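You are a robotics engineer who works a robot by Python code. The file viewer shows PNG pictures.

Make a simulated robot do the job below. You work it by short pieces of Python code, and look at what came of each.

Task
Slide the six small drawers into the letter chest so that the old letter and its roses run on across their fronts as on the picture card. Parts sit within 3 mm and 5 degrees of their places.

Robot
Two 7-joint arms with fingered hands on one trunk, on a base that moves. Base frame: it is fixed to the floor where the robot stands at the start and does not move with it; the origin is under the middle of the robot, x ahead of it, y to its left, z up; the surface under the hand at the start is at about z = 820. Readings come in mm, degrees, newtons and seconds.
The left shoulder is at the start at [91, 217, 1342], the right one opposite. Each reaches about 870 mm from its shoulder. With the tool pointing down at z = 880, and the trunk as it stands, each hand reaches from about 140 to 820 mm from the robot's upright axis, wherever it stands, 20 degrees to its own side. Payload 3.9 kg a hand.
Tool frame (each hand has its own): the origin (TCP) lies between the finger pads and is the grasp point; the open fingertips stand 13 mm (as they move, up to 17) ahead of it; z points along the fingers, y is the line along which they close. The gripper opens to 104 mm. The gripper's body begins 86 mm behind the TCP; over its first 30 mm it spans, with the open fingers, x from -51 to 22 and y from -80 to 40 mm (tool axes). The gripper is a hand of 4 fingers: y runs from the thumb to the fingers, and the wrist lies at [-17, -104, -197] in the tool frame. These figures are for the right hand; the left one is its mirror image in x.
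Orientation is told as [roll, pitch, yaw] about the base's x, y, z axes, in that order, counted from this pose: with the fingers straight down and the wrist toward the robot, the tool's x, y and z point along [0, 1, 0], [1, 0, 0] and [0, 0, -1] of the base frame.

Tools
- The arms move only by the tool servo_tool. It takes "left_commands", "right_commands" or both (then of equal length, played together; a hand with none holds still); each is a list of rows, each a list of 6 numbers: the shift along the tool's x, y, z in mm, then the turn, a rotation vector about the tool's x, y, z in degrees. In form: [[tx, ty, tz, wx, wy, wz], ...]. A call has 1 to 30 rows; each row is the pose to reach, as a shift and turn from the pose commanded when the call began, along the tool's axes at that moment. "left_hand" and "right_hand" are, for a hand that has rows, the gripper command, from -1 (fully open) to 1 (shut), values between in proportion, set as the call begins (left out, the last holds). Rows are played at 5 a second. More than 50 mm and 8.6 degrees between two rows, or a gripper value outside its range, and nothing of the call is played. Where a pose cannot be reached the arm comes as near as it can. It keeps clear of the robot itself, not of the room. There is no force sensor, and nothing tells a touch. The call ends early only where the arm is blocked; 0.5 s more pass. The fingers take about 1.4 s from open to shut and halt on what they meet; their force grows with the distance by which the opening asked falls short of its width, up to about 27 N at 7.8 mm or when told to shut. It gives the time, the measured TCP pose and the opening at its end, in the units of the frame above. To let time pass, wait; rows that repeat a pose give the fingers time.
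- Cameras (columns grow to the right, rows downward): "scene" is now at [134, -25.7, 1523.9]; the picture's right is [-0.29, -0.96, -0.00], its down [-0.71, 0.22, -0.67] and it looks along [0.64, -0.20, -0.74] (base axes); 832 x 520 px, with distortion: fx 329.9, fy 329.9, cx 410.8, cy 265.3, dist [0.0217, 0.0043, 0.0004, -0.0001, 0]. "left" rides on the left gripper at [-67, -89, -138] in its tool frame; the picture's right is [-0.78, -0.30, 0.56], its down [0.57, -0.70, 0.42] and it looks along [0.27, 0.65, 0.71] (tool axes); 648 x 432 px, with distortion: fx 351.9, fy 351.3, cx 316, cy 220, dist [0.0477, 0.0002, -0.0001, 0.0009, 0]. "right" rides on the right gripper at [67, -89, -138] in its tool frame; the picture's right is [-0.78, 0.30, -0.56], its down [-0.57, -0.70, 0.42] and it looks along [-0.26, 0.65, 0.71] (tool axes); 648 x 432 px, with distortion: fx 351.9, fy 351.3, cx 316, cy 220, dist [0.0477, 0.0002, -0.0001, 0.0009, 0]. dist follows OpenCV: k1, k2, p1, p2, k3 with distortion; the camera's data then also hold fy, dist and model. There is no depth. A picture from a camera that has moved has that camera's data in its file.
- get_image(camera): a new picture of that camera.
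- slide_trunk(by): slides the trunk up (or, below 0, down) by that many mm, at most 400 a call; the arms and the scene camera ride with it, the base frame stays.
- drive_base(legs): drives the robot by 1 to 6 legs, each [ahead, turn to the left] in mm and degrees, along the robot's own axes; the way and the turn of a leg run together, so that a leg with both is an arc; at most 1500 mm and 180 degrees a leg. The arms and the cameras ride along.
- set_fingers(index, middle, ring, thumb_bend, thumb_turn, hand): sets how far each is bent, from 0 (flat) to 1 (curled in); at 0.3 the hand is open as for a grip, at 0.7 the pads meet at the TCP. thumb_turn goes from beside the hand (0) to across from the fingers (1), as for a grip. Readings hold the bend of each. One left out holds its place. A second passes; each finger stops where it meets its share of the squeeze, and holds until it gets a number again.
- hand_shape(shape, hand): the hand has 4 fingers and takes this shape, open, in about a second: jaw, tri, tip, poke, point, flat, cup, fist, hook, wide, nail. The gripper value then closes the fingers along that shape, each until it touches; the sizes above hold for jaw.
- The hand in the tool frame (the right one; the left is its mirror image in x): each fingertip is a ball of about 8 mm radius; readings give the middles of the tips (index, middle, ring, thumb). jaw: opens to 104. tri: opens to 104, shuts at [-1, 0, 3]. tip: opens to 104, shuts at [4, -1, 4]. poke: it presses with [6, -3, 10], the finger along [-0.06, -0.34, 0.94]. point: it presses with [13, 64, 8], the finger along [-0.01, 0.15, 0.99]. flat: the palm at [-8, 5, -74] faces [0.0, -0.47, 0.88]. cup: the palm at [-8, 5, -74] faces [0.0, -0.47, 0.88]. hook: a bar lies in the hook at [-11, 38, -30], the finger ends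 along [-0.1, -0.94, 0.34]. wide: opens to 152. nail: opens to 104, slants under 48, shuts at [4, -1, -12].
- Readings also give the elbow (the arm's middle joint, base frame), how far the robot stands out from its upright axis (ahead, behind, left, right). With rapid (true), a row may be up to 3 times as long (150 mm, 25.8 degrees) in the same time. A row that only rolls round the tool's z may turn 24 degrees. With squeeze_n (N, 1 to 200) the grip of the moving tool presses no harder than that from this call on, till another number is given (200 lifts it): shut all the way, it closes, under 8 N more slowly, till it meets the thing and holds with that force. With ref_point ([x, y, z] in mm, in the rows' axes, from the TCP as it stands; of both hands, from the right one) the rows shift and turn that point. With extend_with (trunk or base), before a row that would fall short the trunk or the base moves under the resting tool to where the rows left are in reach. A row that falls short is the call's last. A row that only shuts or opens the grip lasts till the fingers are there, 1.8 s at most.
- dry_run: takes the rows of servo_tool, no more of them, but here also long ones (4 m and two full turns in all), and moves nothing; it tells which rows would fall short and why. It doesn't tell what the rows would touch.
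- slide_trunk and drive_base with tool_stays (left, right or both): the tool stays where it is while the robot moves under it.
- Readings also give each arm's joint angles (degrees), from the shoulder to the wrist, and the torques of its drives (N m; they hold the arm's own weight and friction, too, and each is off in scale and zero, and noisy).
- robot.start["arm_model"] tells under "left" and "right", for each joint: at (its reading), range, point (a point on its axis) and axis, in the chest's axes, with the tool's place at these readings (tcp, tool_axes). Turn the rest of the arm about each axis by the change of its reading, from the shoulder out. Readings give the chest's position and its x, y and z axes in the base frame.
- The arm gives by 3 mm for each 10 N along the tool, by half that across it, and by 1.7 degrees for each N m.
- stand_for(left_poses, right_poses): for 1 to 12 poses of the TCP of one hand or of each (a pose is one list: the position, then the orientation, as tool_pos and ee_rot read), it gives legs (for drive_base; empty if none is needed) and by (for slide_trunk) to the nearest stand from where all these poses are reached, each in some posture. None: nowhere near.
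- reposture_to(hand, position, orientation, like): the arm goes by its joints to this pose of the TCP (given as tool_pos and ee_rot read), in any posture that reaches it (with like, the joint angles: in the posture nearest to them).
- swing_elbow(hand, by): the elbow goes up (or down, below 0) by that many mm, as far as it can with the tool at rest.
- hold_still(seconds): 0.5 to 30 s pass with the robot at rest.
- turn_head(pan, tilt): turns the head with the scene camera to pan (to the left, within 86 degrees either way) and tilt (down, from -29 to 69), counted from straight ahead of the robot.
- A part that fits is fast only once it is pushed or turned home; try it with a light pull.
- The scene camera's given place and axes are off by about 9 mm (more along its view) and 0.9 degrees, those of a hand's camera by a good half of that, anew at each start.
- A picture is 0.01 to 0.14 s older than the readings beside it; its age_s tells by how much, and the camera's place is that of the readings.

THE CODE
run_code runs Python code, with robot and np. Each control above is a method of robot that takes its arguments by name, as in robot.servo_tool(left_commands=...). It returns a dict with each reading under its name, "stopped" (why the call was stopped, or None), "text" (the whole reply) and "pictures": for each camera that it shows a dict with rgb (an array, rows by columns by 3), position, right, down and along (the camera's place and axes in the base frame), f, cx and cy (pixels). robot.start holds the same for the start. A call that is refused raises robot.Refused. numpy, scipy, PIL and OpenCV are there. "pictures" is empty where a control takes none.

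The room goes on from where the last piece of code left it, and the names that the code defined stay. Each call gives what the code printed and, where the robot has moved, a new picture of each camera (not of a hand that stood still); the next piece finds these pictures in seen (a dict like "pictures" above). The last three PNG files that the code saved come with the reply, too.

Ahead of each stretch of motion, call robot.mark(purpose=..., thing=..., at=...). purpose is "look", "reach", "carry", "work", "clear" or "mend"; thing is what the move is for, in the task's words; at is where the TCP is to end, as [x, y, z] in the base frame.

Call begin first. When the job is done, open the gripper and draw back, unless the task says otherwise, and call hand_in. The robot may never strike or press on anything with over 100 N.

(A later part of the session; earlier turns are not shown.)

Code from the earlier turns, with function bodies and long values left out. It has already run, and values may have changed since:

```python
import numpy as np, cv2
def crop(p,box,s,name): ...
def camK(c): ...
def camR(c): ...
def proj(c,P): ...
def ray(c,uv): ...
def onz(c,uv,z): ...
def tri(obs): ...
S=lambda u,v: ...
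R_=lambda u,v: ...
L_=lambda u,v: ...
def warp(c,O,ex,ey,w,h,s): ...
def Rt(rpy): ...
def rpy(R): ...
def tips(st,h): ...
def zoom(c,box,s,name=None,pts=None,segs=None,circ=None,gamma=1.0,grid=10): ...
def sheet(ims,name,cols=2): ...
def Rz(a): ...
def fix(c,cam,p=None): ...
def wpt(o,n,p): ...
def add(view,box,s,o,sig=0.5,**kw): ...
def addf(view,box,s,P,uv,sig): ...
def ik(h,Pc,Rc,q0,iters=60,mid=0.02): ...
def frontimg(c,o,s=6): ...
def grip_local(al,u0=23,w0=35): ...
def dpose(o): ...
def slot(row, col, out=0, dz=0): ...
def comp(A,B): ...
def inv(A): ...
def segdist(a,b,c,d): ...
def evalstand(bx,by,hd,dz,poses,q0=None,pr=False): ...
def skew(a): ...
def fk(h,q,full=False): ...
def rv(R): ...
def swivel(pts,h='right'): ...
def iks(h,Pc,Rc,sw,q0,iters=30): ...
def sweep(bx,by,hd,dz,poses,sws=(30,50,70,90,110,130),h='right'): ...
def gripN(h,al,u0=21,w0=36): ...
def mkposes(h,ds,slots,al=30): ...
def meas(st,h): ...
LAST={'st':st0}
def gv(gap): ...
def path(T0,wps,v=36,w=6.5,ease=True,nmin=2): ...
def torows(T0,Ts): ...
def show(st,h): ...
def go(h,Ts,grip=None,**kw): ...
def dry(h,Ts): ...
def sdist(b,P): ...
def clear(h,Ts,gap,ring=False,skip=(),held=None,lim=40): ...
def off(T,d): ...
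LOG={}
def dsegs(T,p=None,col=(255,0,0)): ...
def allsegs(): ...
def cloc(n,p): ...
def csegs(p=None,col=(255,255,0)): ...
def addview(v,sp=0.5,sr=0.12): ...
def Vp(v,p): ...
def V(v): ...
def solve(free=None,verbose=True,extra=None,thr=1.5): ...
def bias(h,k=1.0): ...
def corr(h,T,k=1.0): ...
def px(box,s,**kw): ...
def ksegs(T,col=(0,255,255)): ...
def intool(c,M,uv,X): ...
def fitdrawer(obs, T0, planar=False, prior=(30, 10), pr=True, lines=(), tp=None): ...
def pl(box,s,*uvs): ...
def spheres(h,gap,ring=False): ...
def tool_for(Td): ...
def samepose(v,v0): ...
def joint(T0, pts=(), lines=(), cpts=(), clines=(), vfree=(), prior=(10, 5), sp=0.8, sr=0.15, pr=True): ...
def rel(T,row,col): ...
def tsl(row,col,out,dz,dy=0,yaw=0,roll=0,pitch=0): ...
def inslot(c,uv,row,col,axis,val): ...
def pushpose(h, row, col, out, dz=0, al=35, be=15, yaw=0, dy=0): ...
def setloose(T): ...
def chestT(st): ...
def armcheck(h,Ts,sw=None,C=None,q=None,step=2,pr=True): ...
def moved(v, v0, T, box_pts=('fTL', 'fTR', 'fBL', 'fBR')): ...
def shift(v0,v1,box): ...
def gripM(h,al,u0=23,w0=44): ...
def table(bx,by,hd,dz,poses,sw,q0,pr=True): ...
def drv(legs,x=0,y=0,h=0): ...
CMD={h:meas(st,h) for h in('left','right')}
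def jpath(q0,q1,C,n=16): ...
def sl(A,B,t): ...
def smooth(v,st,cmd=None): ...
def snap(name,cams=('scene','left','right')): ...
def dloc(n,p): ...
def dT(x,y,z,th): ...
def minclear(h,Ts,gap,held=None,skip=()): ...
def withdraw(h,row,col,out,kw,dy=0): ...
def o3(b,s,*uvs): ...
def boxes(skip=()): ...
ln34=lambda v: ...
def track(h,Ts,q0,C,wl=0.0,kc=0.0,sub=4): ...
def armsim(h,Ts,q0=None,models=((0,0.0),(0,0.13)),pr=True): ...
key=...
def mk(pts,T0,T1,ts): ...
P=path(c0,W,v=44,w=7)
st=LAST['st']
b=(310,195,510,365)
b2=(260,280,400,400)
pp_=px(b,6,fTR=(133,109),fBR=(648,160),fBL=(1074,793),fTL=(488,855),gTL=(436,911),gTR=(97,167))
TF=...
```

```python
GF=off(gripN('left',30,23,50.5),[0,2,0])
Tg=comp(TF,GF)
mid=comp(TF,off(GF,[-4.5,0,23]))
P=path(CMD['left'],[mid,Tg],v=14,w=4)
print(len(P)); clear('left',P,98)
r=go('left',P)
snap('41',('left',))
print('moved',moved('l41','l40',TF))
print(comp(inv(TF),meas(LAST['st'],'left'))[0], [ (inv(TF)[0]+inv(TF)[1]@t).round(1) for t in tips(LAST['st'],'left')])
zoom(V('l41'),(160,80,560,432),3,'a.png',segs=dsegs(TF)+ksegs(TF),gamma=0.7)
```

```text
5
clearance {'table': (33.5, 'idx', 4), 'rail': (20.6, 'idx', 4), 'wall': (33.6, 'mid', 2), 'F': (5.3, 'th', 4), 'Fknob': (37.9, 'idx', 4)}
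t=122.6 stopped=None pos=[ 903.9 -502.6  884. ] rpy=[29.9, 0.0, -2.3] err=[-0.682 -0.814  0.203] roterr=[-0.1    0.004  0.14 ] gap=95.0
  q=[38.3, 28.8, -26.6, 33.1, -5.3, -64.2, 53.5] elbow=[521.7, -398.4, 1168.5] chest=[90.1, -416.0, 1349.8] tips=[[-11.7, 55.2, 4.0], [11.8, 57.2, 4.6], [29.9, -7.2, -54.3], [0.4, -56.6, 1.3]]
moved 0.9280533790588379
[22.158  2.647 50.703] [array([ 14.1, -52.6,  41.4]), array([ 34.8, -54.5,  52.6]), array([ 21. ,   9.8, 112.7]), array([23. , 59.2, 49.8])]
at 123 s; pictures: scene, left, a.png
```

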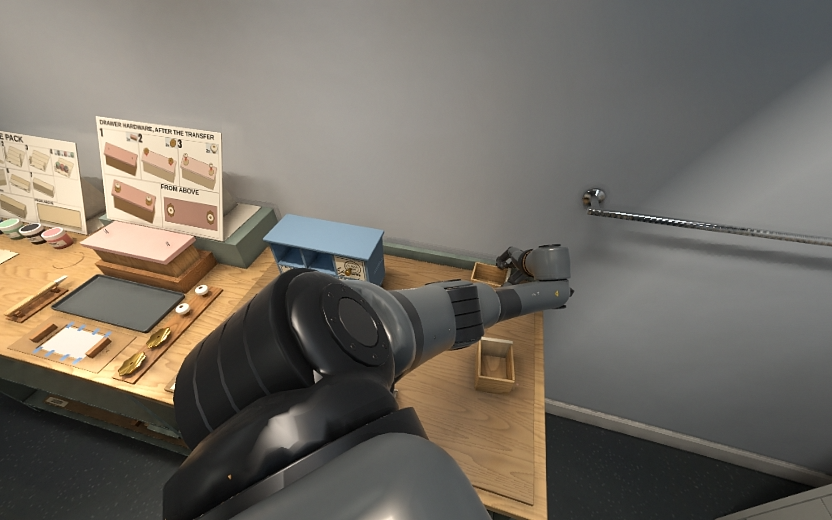

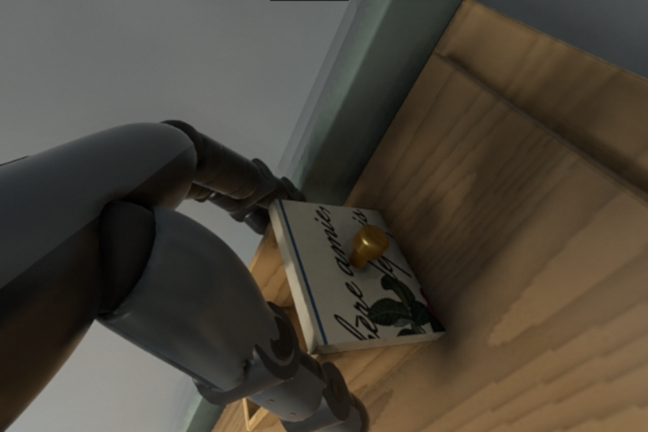

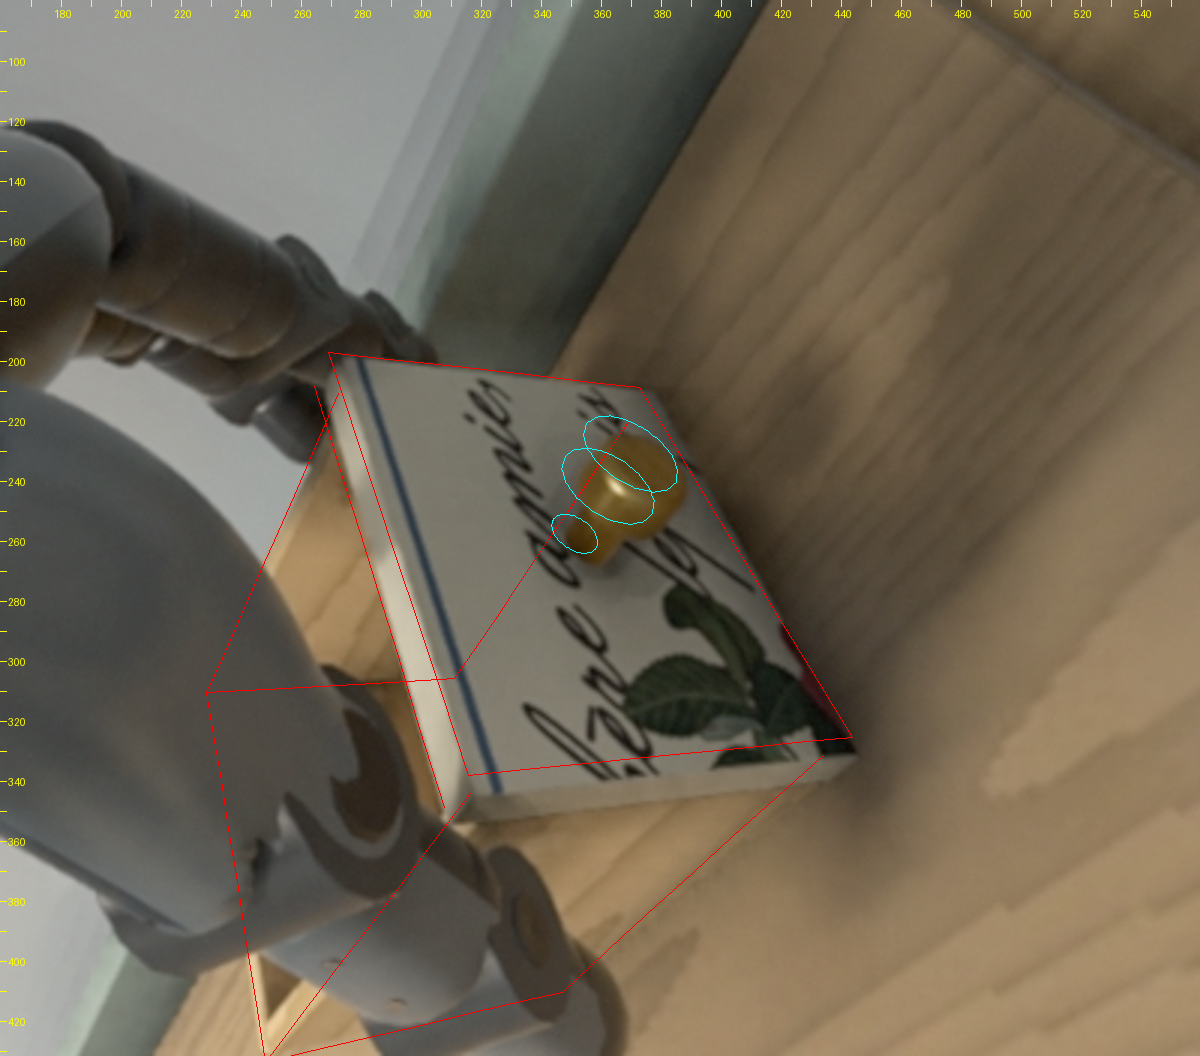

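```python
snap('42',('left',))
print(shift('l41','l42',(280,210,420,330)), V('l41')['age_s'],V('l42')['age_s'], V('l41')['position'],V('l42')['position'])
b=(255,185,460,370)
zoom(V('l42'),b,6,'a.png',gamma=0.6)
```

```text
[-0.005 -0.004] 0.119 0.119 [ 812.39  -623.577  963.196] [ 812.39  -623.577  963.196]
at 123 s; pictures: a.png
```

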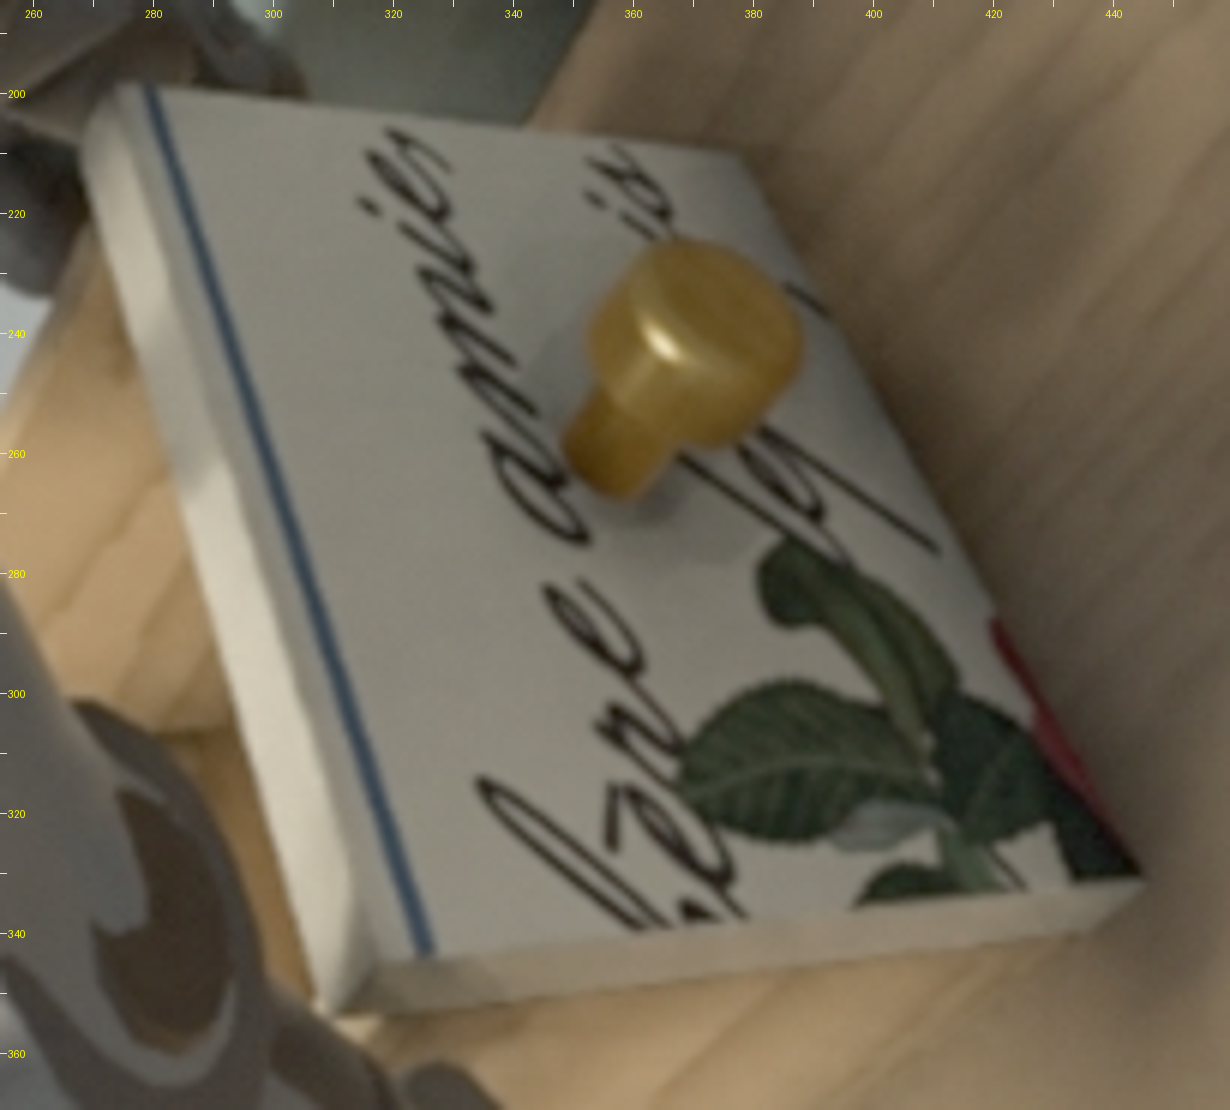

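```python
pp2=px(b,6,fTR=(118,82),fBR=(738,151),fBL=(1146,876),fTL=(378,962),gTL=(328,1019),gTR=(80,135),gBL=(1090,928))
TF2=fitdrawer([('l42',pp2)],TF,planar=True)
TF3=fitdrawer([('l42',pp2)],TF,planar=False)
M=meas(LAST['st'],'left')
for T in (TF2,TF3):
    print(comp(inv(T),M)[0], rpy(comp(inv(T),M)[1]),[ (inv(T)[0]+inv(T)[1]@t).round(1) for t in tips(LAST['st'],'left')])
for k in LOG:
    s=LOG[k]['st'] if 'st' in LOG[k] else None
    if s is not None and int(k)>=18: print(k,s['left_finger_gap'],s['left_fingertips'],s['left_ee_rot'])
```

```text
fit [ 902.983 -525.948  833.297] [ 0.     0.    85.417] sd [0.136 0.201 0.281] 
  res [-2.3 -1.7 -0.7 -1.3  1.   0.3  0.2  0.2  0.   0.6 -1.   0.5 -0.3 -0.1]
fit [ 903.423 -525.045  832.169] [ 0.36   0.367 85.268] sd [0.285 0.348 0.335 0.329 0.169 0.311] 
  res [-0.9 -0.6  0.1 -0.5  0.4  0.5  0.1 -0.3  0.1 -0.1  0.6  1.4 -0.7  0. ]
[23.347  0.951 50.703] [ 29.9     0.    -87.717] [array([ 17.4, -54.5,  41.4]), array([ 38.1, -55.7,  52.6]), array([ 21.9,   8.1, 112.7]), array([22.1, 57.5, 49.8])]
[22.076  1.702 51.964] [ 30.251  -0.375 -87.568] [array([ 16.3, -53.9,  43. ]), array([ 37. , -54.9,  54.3]), array([ 20.2,   9.2, 113.9]), array([20.7, 58.3, 50.7])]
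at 123 s; pictures: none, as the robot has not moved
```

```python
snap('43',('scene',))
print(shift('s40','s43',(468,257,490,277)), shift('s40','s43',(260,210,385,250)))
zoom(V('s40'),(460,250,520,300),12,'a.png',segs=dsegs(TF))
zoom(V('s43'),(460,250,520,300),12,'b.png',segs=dsegs(TF))
zoom(V('l42'),(200,200,400,432),5,'c.png',segs=dsegs(TF3),gamma=0.6)
print(LOG['41'].keys())
```

```text
[-0.471  0.533] [-0.04  -0.018]
dict_keys(['stopped', 'text', 'time', 'left_tool_pos', 'left_ee_rot', 'left_finger_gap', 'left_shape', 'left_bend', 'left_fingertips', 'left_joint angles', 'left_joint torques', 'left_elbow', 'right_tool_pos', 'right_ee_rot', 'right_finger_gap', 'right_shape', 'right_bend', 'right_fingertips', 'right_joint angles', 'right_joint torques', 'right_elbow', "left joints allow a turn about the tool's z of", 'trunk travel left (down, up)', 'robot x, y, heading', 'stands out', 'chest position', 'chest axes', 'head pan, tilt', 'pictures'])
at 123 s; pictures: a.png, b.png, c.png
```

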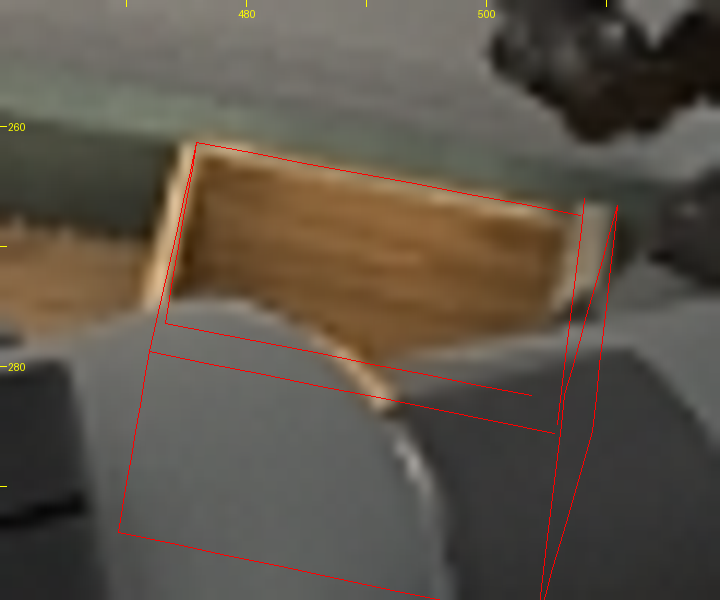

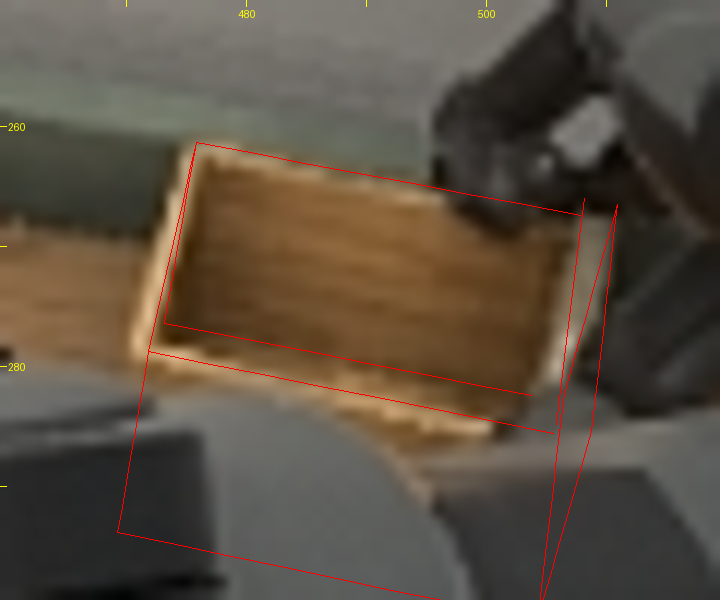

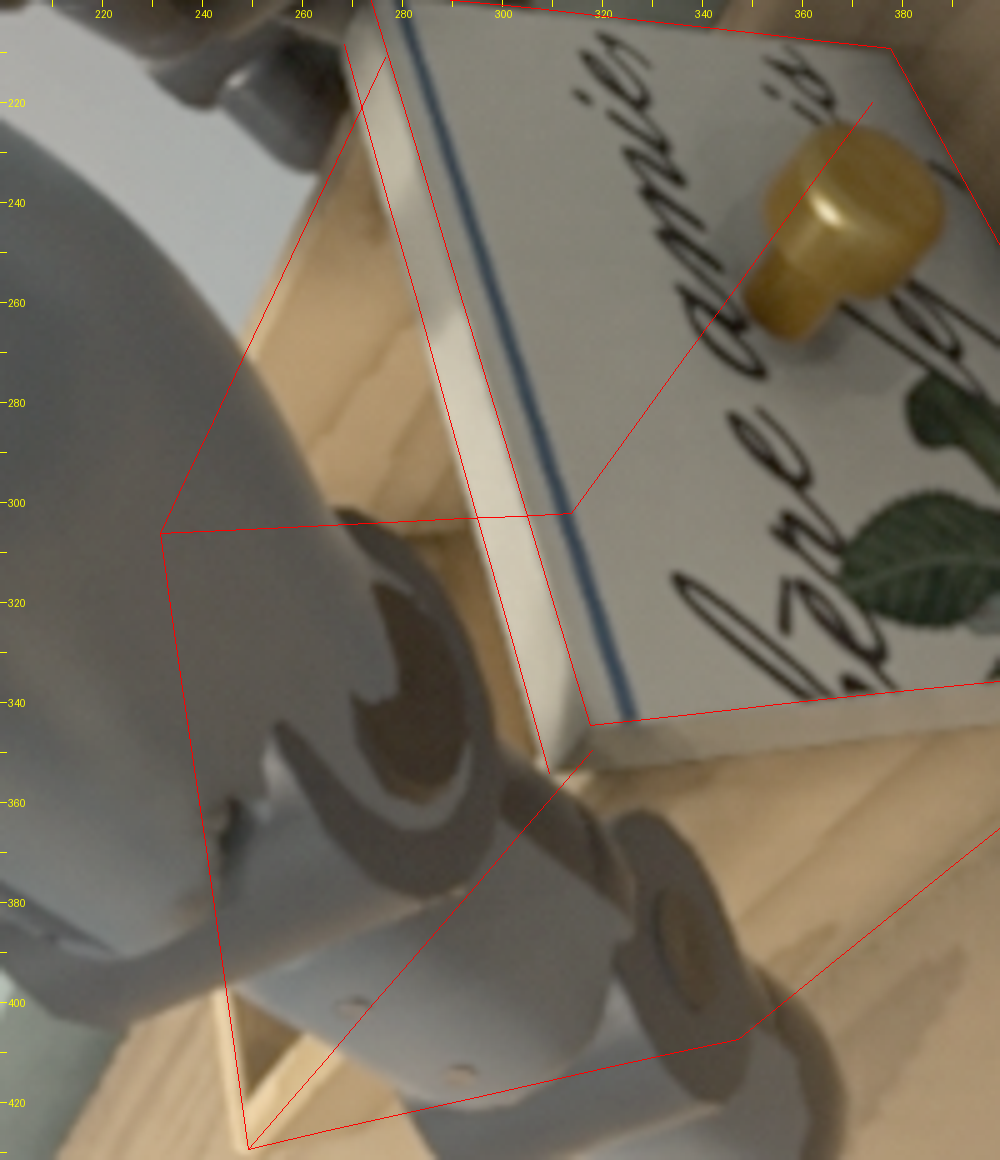

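```python
for k in LOG:
    s=LOG[k]
    if int(k)>=8: print(k,s['time'],'L',s['left_finger_gap'],s['left_fingertips'],s['left_bend'],s['left_ee_rot'],s['left_tool_pos'])
print(spheres('left',98))
```

```text
8 21.3 L 103.7 [[-11.5, 59.3, 2.6], [11.2, 59.4, 4.5], [35.2, 60.0, 0.3], [-0.2, -60.2, 1.3]] [0.3, 0.3, 0.3, 0.3, 0.98] [-0.1, 0.0, 0.0] [556.0, -15.1, 1288.2]
9 23.4 L 103.7 [[-11.5, 59.3, 2.6], [11.2, 59.4, 4.5], [35.2, 60.0, 0.3], [-0.2, -60.2, 1.3]] [0.3, 0.3, 0.3, 0.3, 0.98] [-0.1, 0.0, 0.0] [556.4, -15.2, 1288.0]
10 25.6 L 103.7 [[-11.5, 59.3, 2.6], [11.2, 59.4, 4.5], [35.2, 60.0, 0.3], [-0.2, -60.2, 1.3]] [0.3, 0.3, 0.3, 0.3, 0.98] [-0.1, 0.0, 0.0] [556.5, -15.2, 1288.0]
11 27.5 L 103.7 [[-11.5, 59.3, 2.6], [11.2, 59.4, 4.5], [35.2, 60.0, 0.3], [-0.2, -60.2, 1.3]] [0.3, 0.3, 0.3, 0.3, 0.98] [-0.1, 0.0, 0.0] [556.0, -15.1, 1288.2]
12 29.3 L 103.7 [[-11.5, 59.3, 2.6], [11.2, 59.4, 4.5], [35.2, 60.0, 0.3], [-0.2, -60.2, 1.3]] [0.3, 0.3, 0.3, 0.3, 0.98] [-0.1, 0.0, 0.0] [556.4, -15.0, 1288.0]
13 30.8 L 103.7 [[-11.5, 59.3, 2.6], [11.2, 59.4, 4.5], [35.2, 60.0, 0.3], [-0.2, -60.2, 1.3]] [0.3, 0.3, 0.3, 0.3, 0.98] [-0.1, 0.0, 0.0] [556.3, -15.0, 1288.0]
14 32.8 L 103.7 [[-11.5, 59.3, 2.6], [11.2, 59.4, 4.5], [35.2, 60.0, 0.3], [-0.2, -60.2, 1.3]] [0.3, 0.3, 0.3, 0.3, 0.98] [-0.1, 0.0, 0.0] [556.4, -15.0, 1288.0]
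15 35.3 L 103.7 [[-11.5, 59.3, 2.6], [11.2, 59.4, 4.5], [35.2, 60.0, 0.3], [-0.2, -60.2, 1.3]] [0.3, 0.3, 0.3, 0.3, 0.98] [-0.1, 0.0, 0.0] [556.6, -15.0, 1287.9]
16 37.3 L 103.7 [[-11.5, 59.3, 2.6], [11.2, 59.4, 4.5], [35.2, 60.0, 0.3], [-0.2, -60.2, 1.3]] [0.3, 0.3, 0.3, 0.3, 0.98] [-0.1, -0.1, 0.0] [554.8, -14.4, 1288.5]
17 44.3 L 103.7 [[-11.5, 59.3, 2.6], [11.2, 59.4, 4.5], [35.2, 60.0, 0.3], [-0.2, -60.2, 1.3]] [0.3, 0.3, 0.3, 0.3, 0.98] [-0.1, 0.0, 0.0] [556.2, -14.3, 1287.4]
18 46.4 L 103.7 [[-11.5, 59.3, 2.6], [11.2, 59.4, 4.5], [35.2, 60.0, 0.3], [-0.2, -60.2, 1.3]] [0.3, 0.3, 0.3, 0.3, 0.98] [-0.1, 0.0, 0.0] [555.1, -14.9, 1289.2]
19 49.7 L 103.7 [[-11.5, 59.3, 2.6], [11.2, 59.4, 4.5], [35.2, 60.0, 0.3], [-0.2, -60.2, 1.3]] [0.3, 0.3, 0.3, 0.3, 0.98] [-0.1, 0.0, 0.0] [554.9, -14.9, 1287.2]
20 49.7 L 103.7 [[-11.5, 59.3, 2.6], [11.2, 59.4, 4.5], [35.2, 60.0, 0.3], [-0.2, -60.2, 1.3]] [0.3, 0.3, 0.3, 0.3, 0.98] [-0.1, 0.0, 0.0] [554.9, -14.9, 1287.2]
21 62.0 L 103.7 [[-11.5, 59.3, 2.6], [11.2, 59.4, 4.5], [35.2, 60.0, 0.3], [-0.2, -60.2, 1.3]] [0.3, 0.3, 0.3, 0.3, 0.98] [0.1, 0.0, -47.0] [461.0, -830.5, 1288.7]
22 68.6 L 103.7 [[-11.5, 59.3, 2.6], [11.2, 59.4, 4.5], [30.2, -7.3, -54.2], [-0.2, -60.2, 1.3]] [0.3, 0.3, 0.95, 0.3, 0.98] [0.2, -9.8, 0.1] [700.1, -599.9, 1118.8]
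23 73.4 L 98.3 [[-12.2, 56.1, 3.6], [10.3, 57.3, 4.0], [30.2, -7.3, -54.2], [-0.5, -57.1, 2.1]] [0.32, 0.32, 0.95, 0.32, 0.98] [30.0, 0.0, 19.5] [647.8, 14.3, 920.1]
24 74.6 L 98.3 [[-12.2, 56.1, 3.6], [10.3, 57.3, 4.0], [30.2, -7.3, -54.2], [-0.5, -57.1, 2.1]] [0.32, 0.32, 0.95, 0.32, 0.98] [30.1, 0.0, 19.5] [644.7, 18.8, 882.1]
25 76.5 L 71.9 [[-11.0, 45.3, 3.8], [11.3, 45.1, 3.6], [30.3, -7.0, -58.7], [0.6, -41.7, 2.2]] [0.41, 0.41, 0.98, 0.44, 0.99] [30.0, 0.1, 19.4] [644.5, 18.8, 882.0]
26 83.5 L 69.4 [[-10.9, 44.3, 4.0], [11.3, 45.1, 3.6], [30.1, -4.1, -63.6], [0.6, -41.7, 2.2]] [0.41, 0.42, 1.0, 0.46, 0.99] [30.1, 0.1, -91.2] [656.6, -47.9, 936.4]
27 85.8 L 69.5 [[-10.9, 44.3, 4.0], [11.3, 45.1, 3.6], [30.1, -4.1, -63.6], [-0.8, -42.3, 3.7]] [0.41, 0.42, 1.0, 0.46, 0.99] [30.7, -0.3, -91.5] [721.5, -50.1, 934.9]
28 89.2 L 98.2 [[-11.4, 56.3, 4.0], [12.0, 57.1, 3.7], [29.4, -6.4, -53.9], [0.0, -58.4, 1.5]] [0.33, 0.32, 0.95, 0.33, 0.98] [32.8, 12.2, -91.9] [654.8, 4.3, 922.0]
29 91.2 L 98.2 [[-11.4, 56.3, 4.0], [12.0, 57.1, 3.7], [29.4, -6.4, -53.9], [0.0, -58.4, 1.5]] [0.33, 0.32, 0.95, 0.33, 0.98] [32.7, 12.2, -92.1] [707.9, 4.6, 926.7]
30 95.5 L 98.2 [[-11.4, 56.3, 4.0], [12.0, 57.1, 3.7], [29.4, -6.4, -53.9], [0.0, -58.4, 1.5]] [0.33, 0.32, 0.95, 0.33, 0.98] [29.9, 0.0, 0.7] [902.3, -320.6, 921.1]
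31 98.4 L 98.2 [[-11.4, 56.3, 4.0], [12.0, 57.1, 3.7], [29.4, -6.4, -53.9], [0.0, -58.4, 1.5]] [0.32, 0.32, 0.95, 0.33, 0.98] [30.1, 0.0, 0.7] [902.3, -312.9, 880.6]
32 99.7 L 90.1 [[-12.0, 54.5, 4.1], [11.2, 44.1, 4.4], [29.4, -6.4, -53.9], [0.2, -56.2, 2.5]] [0.33, 0.42, 0.95, 0.32, 0.98] [30.1, 0.0, 0.7] [902.3, -312.7, 880.4]
33 100.8 L 85.4 [[-11.0, 48.8, 6.1], [11.1, 42.9, 4.6], [30.5, -5.0, -63.5], [0.4, -45.5, 4.4]] [0.37, 0.43, 1.0, 0.37, 0.99] [30.1, -0.1, 0.7] [902.5, -312.7, 880.7]
34 102.0 L 84.8 [[-10.4, 48.5, 5.0], [11.1, 42.9, 4.6], [30.5, -5.0, -64.5], [0.4, -45.5, 4.4]] [0.37, 0.43, 1.0, 0.37, 0.99] [30.0, 0.1, 0.7] [900.6, -313.3, 902.2]
35 107.0 L 83.6 [[-10.5, 44.7, 6.1], [11.0, 40.9, 5.1], [30.5, -5.0, -64.5], [1.4, -47.4, 5.0]] [0.37, 0.45, 1.0, 0.37, 0.99] [31.1, -0.9, -94.0] [657.2, 33.2, 936.0]
36 108.7 L 83.6 [[-10.5, 44.7, 6.1], [11.0, 40.9, 5.1], [30.5, -5.0, -64.5], [1.4, -47.4, 5.0]] [0.37, 0.45, 1.0, 0.37, 0.99] [39.5, -3.1, -103.8] [658.5, 31.7, 941.1]
37 110.8 L 83.2 [[-10.5, 44.7, 6.1], [11.0, 40.9, 5.1], [30.5, -5.0, -64.5], [0.1, -47.8, 3.9]] [0.37, 0.45, 1.0, 0.37, 0.99] [39.5, -3.1, -103.8] [716.8, 30.8, 939.8]
38 114.1 L 94.0 [[-12.0, 53.6, 4.8], [11.8, 57.2, 4.6], [29.9, -7.2, -54.3], [0.4, -56.6, 1.3]] [0.33, 0.32, 0.95, 0.34, 0.98] [32.9, 12.3, -92.1] [657.3, 85.9, 924.5]
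39 116.1 L 94.1 [[-12.0, 53.6, 4.8], [11.8, 57.2, 4.6], [29.9, -7.2, -54.3], [0.4, -56.6, 1.3]] [0.33, 0.32, 0.95, 0.34, 0.98] [32.9, 12.1, -92.2] [709.7, 88.3, 926.5]
40 121.3 L 94.2 [[-12.1, 54.1, 4.4], [11.8, 57.2, 4.6], [29.9, -7.2, -54.3], [0.4, -56.6, 1.3]] [0.33, 0.32, 0.95, 0.34, 0.98] [29.9, 0.0, -2.0] [903.7, -508.6, 922.2]
41 122.6 L 95.0 [[-11.7, 55.2, 4.0], [11.8, 57.2, 4.6], [29.9, -7.2, -54.3], [0.4, -56.6, 1.3]] [0.32, 0.32, 0.95, 0.34, 0.98] [29.9, 0.0, -2.3] [903.9, -502.6, 884.0]
42 122.6 L 95.0 [[-11.7, 55.2, 4.0], [11.8, 57.2, 4.6], [29.9, -7.2, -54.3], [0.4, -56.6, 1.3]] [0.32, 0.32, 0.95, 0.34, 0.98] [29.9, 0.0, -2.3] [903.9, -502.6, 884.0]
43 122.6 L 95.0 [[-11.7, 55.2, 4.0], [11.8, 57.2, 4.6], [29.9, -7.2, -54.3], [0.4, -56.6, 1.3]] [0.32, 0.32, 0.95, 0.34, 0.98] [29.9, 0.0, -2.3] [903.9, -502.6, 884.0]
(['idx', 'idx', 'idx', 'idx', 'mid', 'mid', 'mid', 'mid', 'ringc', 'ringc', 'ringc', 'th', 'th', 'th', 'th', 'palm', 'palm', 'palm', 'wrist', 'cam', 'cam', 'cam'], array([[ -11.  ,   57.  ,    4.  ,    8.  ],
       [ -11.  ,   53.6 ,  -16.  ,    9.  ],
       [ -11.  ,   49.35,  -40.  ,   10.  ],
       [ -11.  ,   24.  ,  -75.  ,   13.  ],
       [  11.  ,   57.  ,    4.  ,    8.  ],
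       [  11.  ,   53.6 ,  -16.  ,    9.  ],
       [  11.  ,   57.35,  -40.  ,   10.  ],
       [  11.  ,   24.  ,  -75.  ,   13.  ],
       [  33.  ,   15.  ,  -33.  ,   10.  ],
       [  31.  ,   -8.  ,  -45.  ,   10.  ],
       [  35.  ,   24.  ,  -72.  ,   14.  ],
       [  -0.  ,  -57.  ,    2.  ,    9.  ],
       [  -0.  ,  -52.75,  -17.  ,   11.  ],
       [  -0.  ,  -42.1 ,  -45.  ,   14.  ],
       [  -0.  ,  -32.  ,  -72.  ,   17.  ],
       [  13.  ,    0.  , -105.  ,   37.  ],
       [  13.  ,  -35.  , -125.  ,   38.  ],
       [  17.  ,  -68.  , -150.  ,   42.  ],
       [  17.  , -104.  , -197.  ,   50.  ],
       [ -71.4 , -100.  , -150.  ,   14.  ],
       [ -75.3 , -110.  , -161.  ,   15.  ],
       [ -42.  ,  -96.  , -160.  ,   12.  ]]))
at 123 s; pictures: none, as the robot has not moved
```

```python
TF=TF2
GF=off(gripN('left',30,23,52.5),[0,1.5,0])
Tg=corr('left',comp(TF,GF),0.5)
print(Tg[0]-CMD['left'][0],rpy(Tg[1]))
r=go('left',[Tg]*5,grip=1,squeeze_n=15)
snap('44',('left',))
print(LAST['st']['left_bend'])
zoom(V('l44'),(160,80,560,432),3,'a.png',segs=dsegs(TF)+ksegs(TF),gamma=0.7)
```

```text
[-0.916 -0.709  1.899] [30.05   0.002 -4.653]
t=124.1 stopped=None pos=[ 903.4 -502.8  886.7] rpy=[30.1, 0.1, -4.6] err=[-0.266 -0.305  1.004] roterr=[0.058 0.094 0.053] gap=84.5
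  q=[36.2, 29.7, -26.0, 37.1, -5.6, -64.3, 51.8] elbow=[519.3, -388.0, 1163.1] chest=[90.1, -416.1, 1349.8] tips=[[-12.2, 52.7, 5.0], [11.4, 40.3, 4.4], [29.9, -7.2, -54.3], [0.2, -51.6, 3.0]]
[0.34, 0.44, 0.95, 0.37, 0.98]
at 124 s; pictures: scene, left, a.png
```

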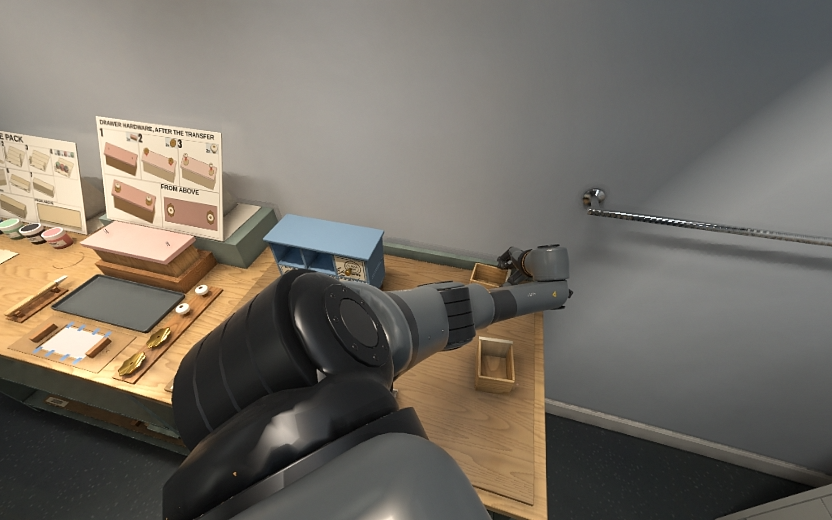

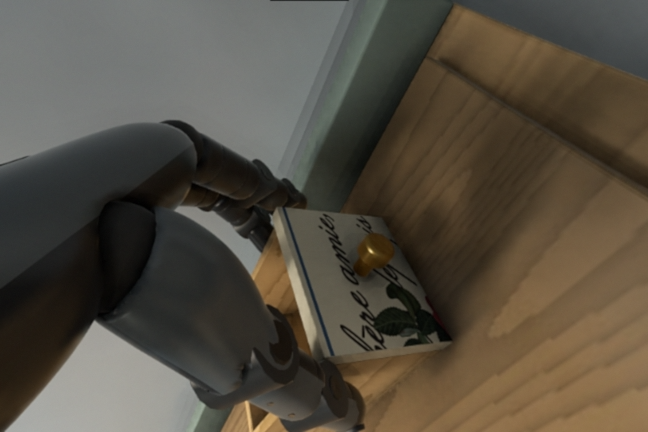

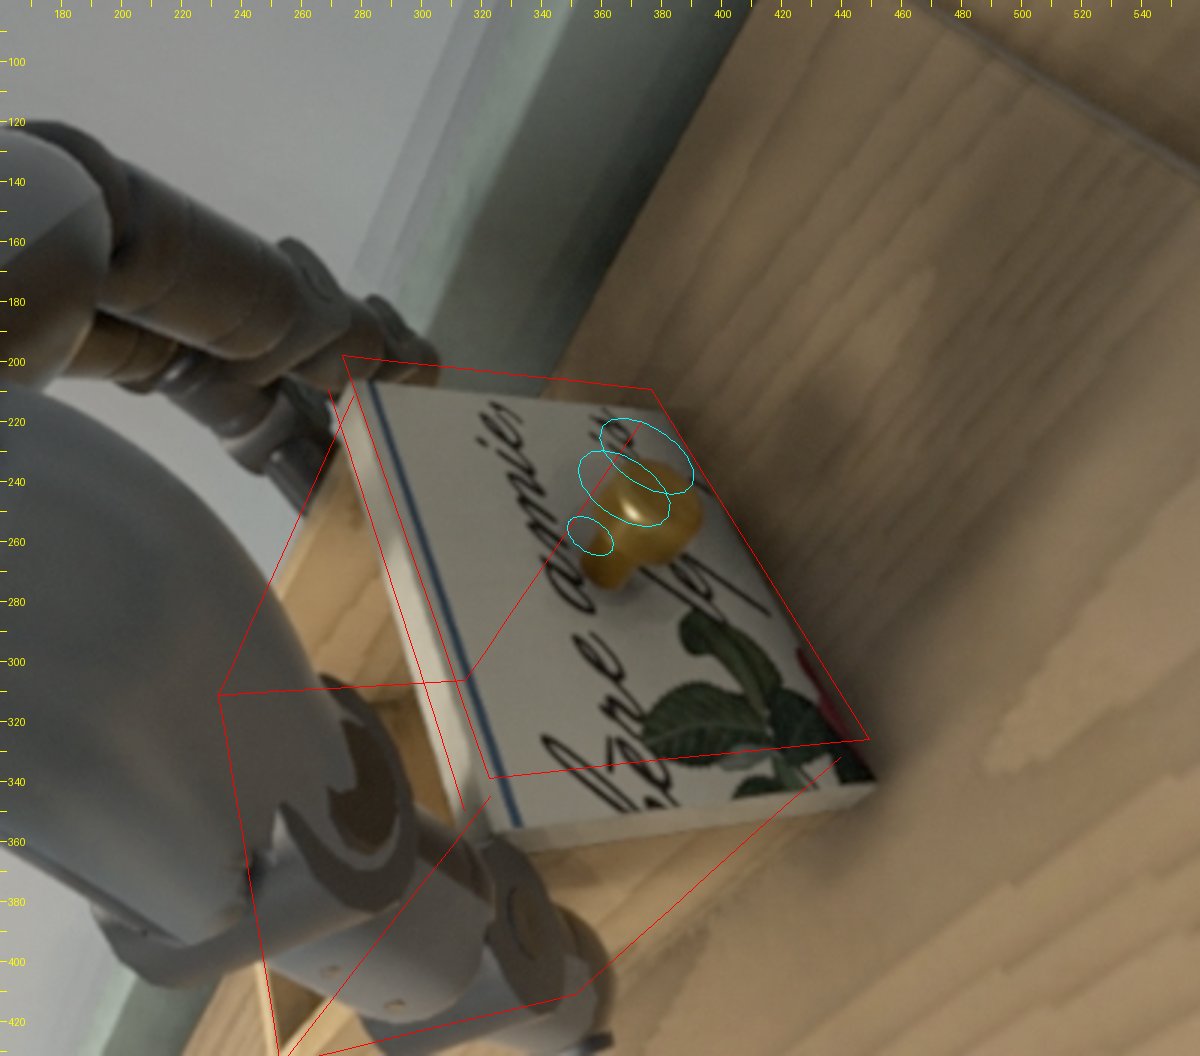

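```python
r=robot.hold_still(seconds=0.8)
LAST['st']=r
print(r['time'],r['left_finger_gap'],r['left_fingertips'],r['left_bend'],r['left_tool_pos'],r['left_ee_rot'])
snap('45',('left',))
zoom(V('l45'),(160,80,560,432),3,'a.png',segs=dsegs(TF)+ksegs(TF),gamma=0.7)
```

```text
124.9 82.8 [[-10.8, 47.6, 6.6], [10.5, 40.3, 3.8], [30.4, -7.3, -60.8], [-0.3, -47.6, 3.8]] [0.36, 0.45, 1.0, 0.38, 0.99] [903.3, -502.8, 886.7] [29.8, 0.0, -4.6]
at 125 s; pictures: scene, a.png
```

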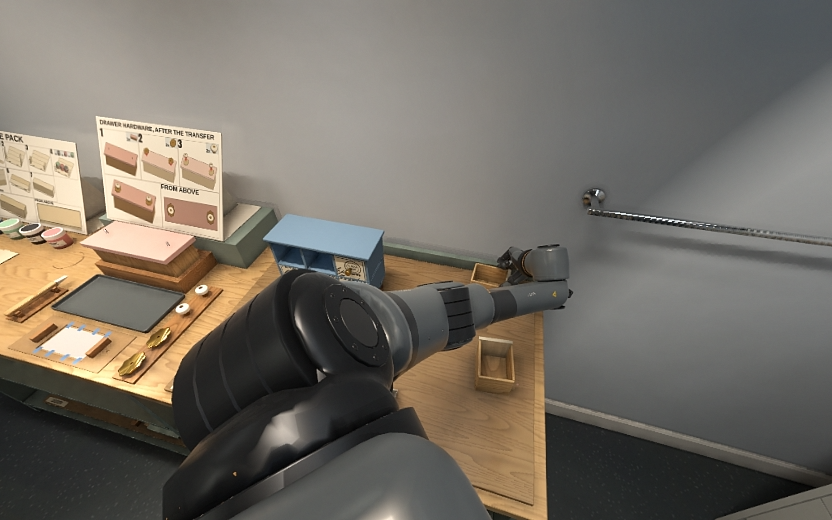

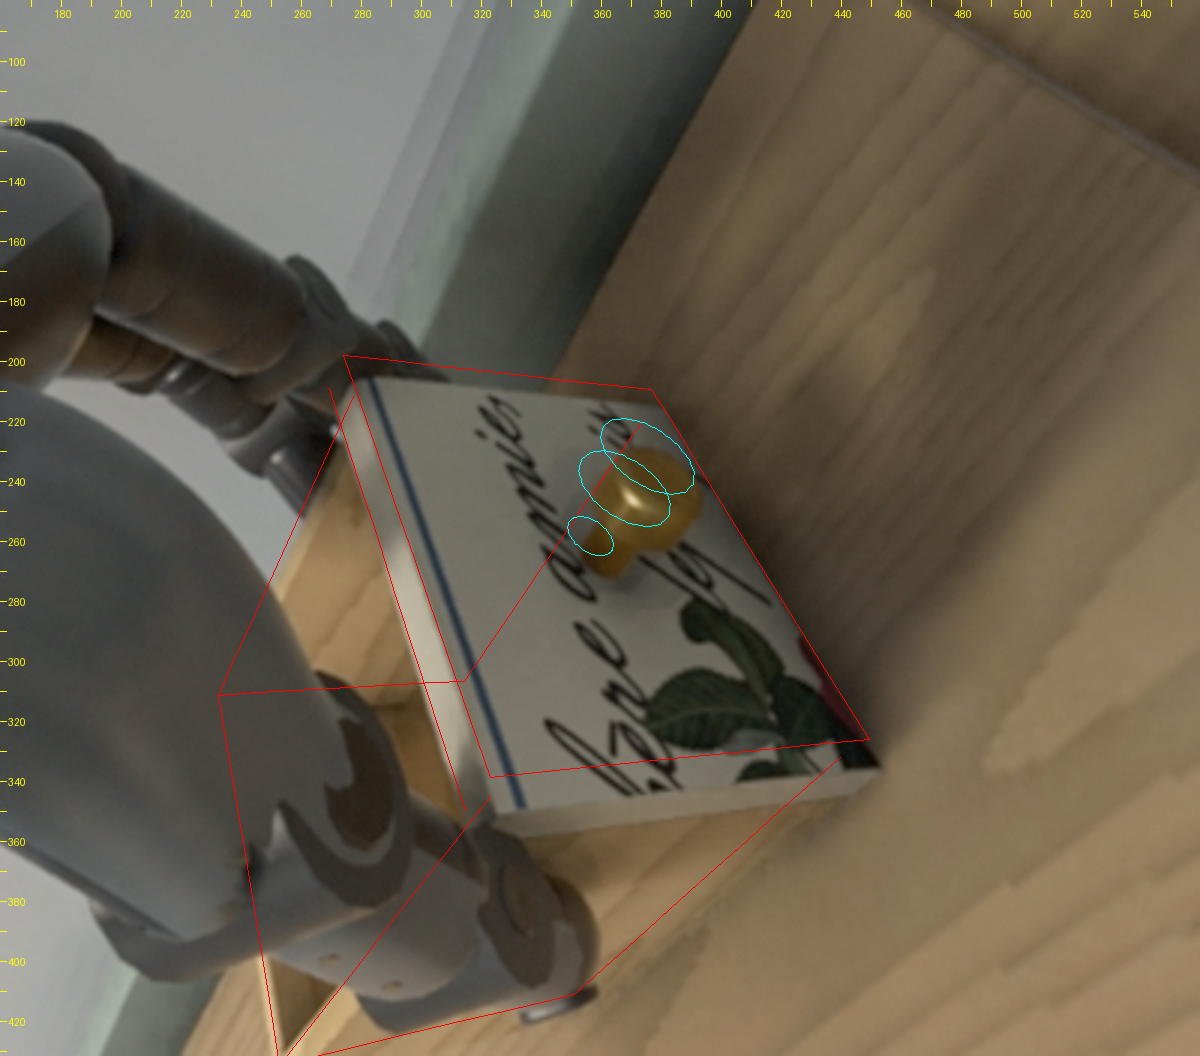

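```python
b=(160,110,480,432)
zoom(V('l25'),b,4,'a.png',gamma=0.6)
zoom(V('l33'),b,4,'b.png',gamma=0.6)
zoom(V('l45'),b,4,'c.png',gamma=0.6)
```

```text
at 125 s; pictures: a.png, b.png, c.png
```

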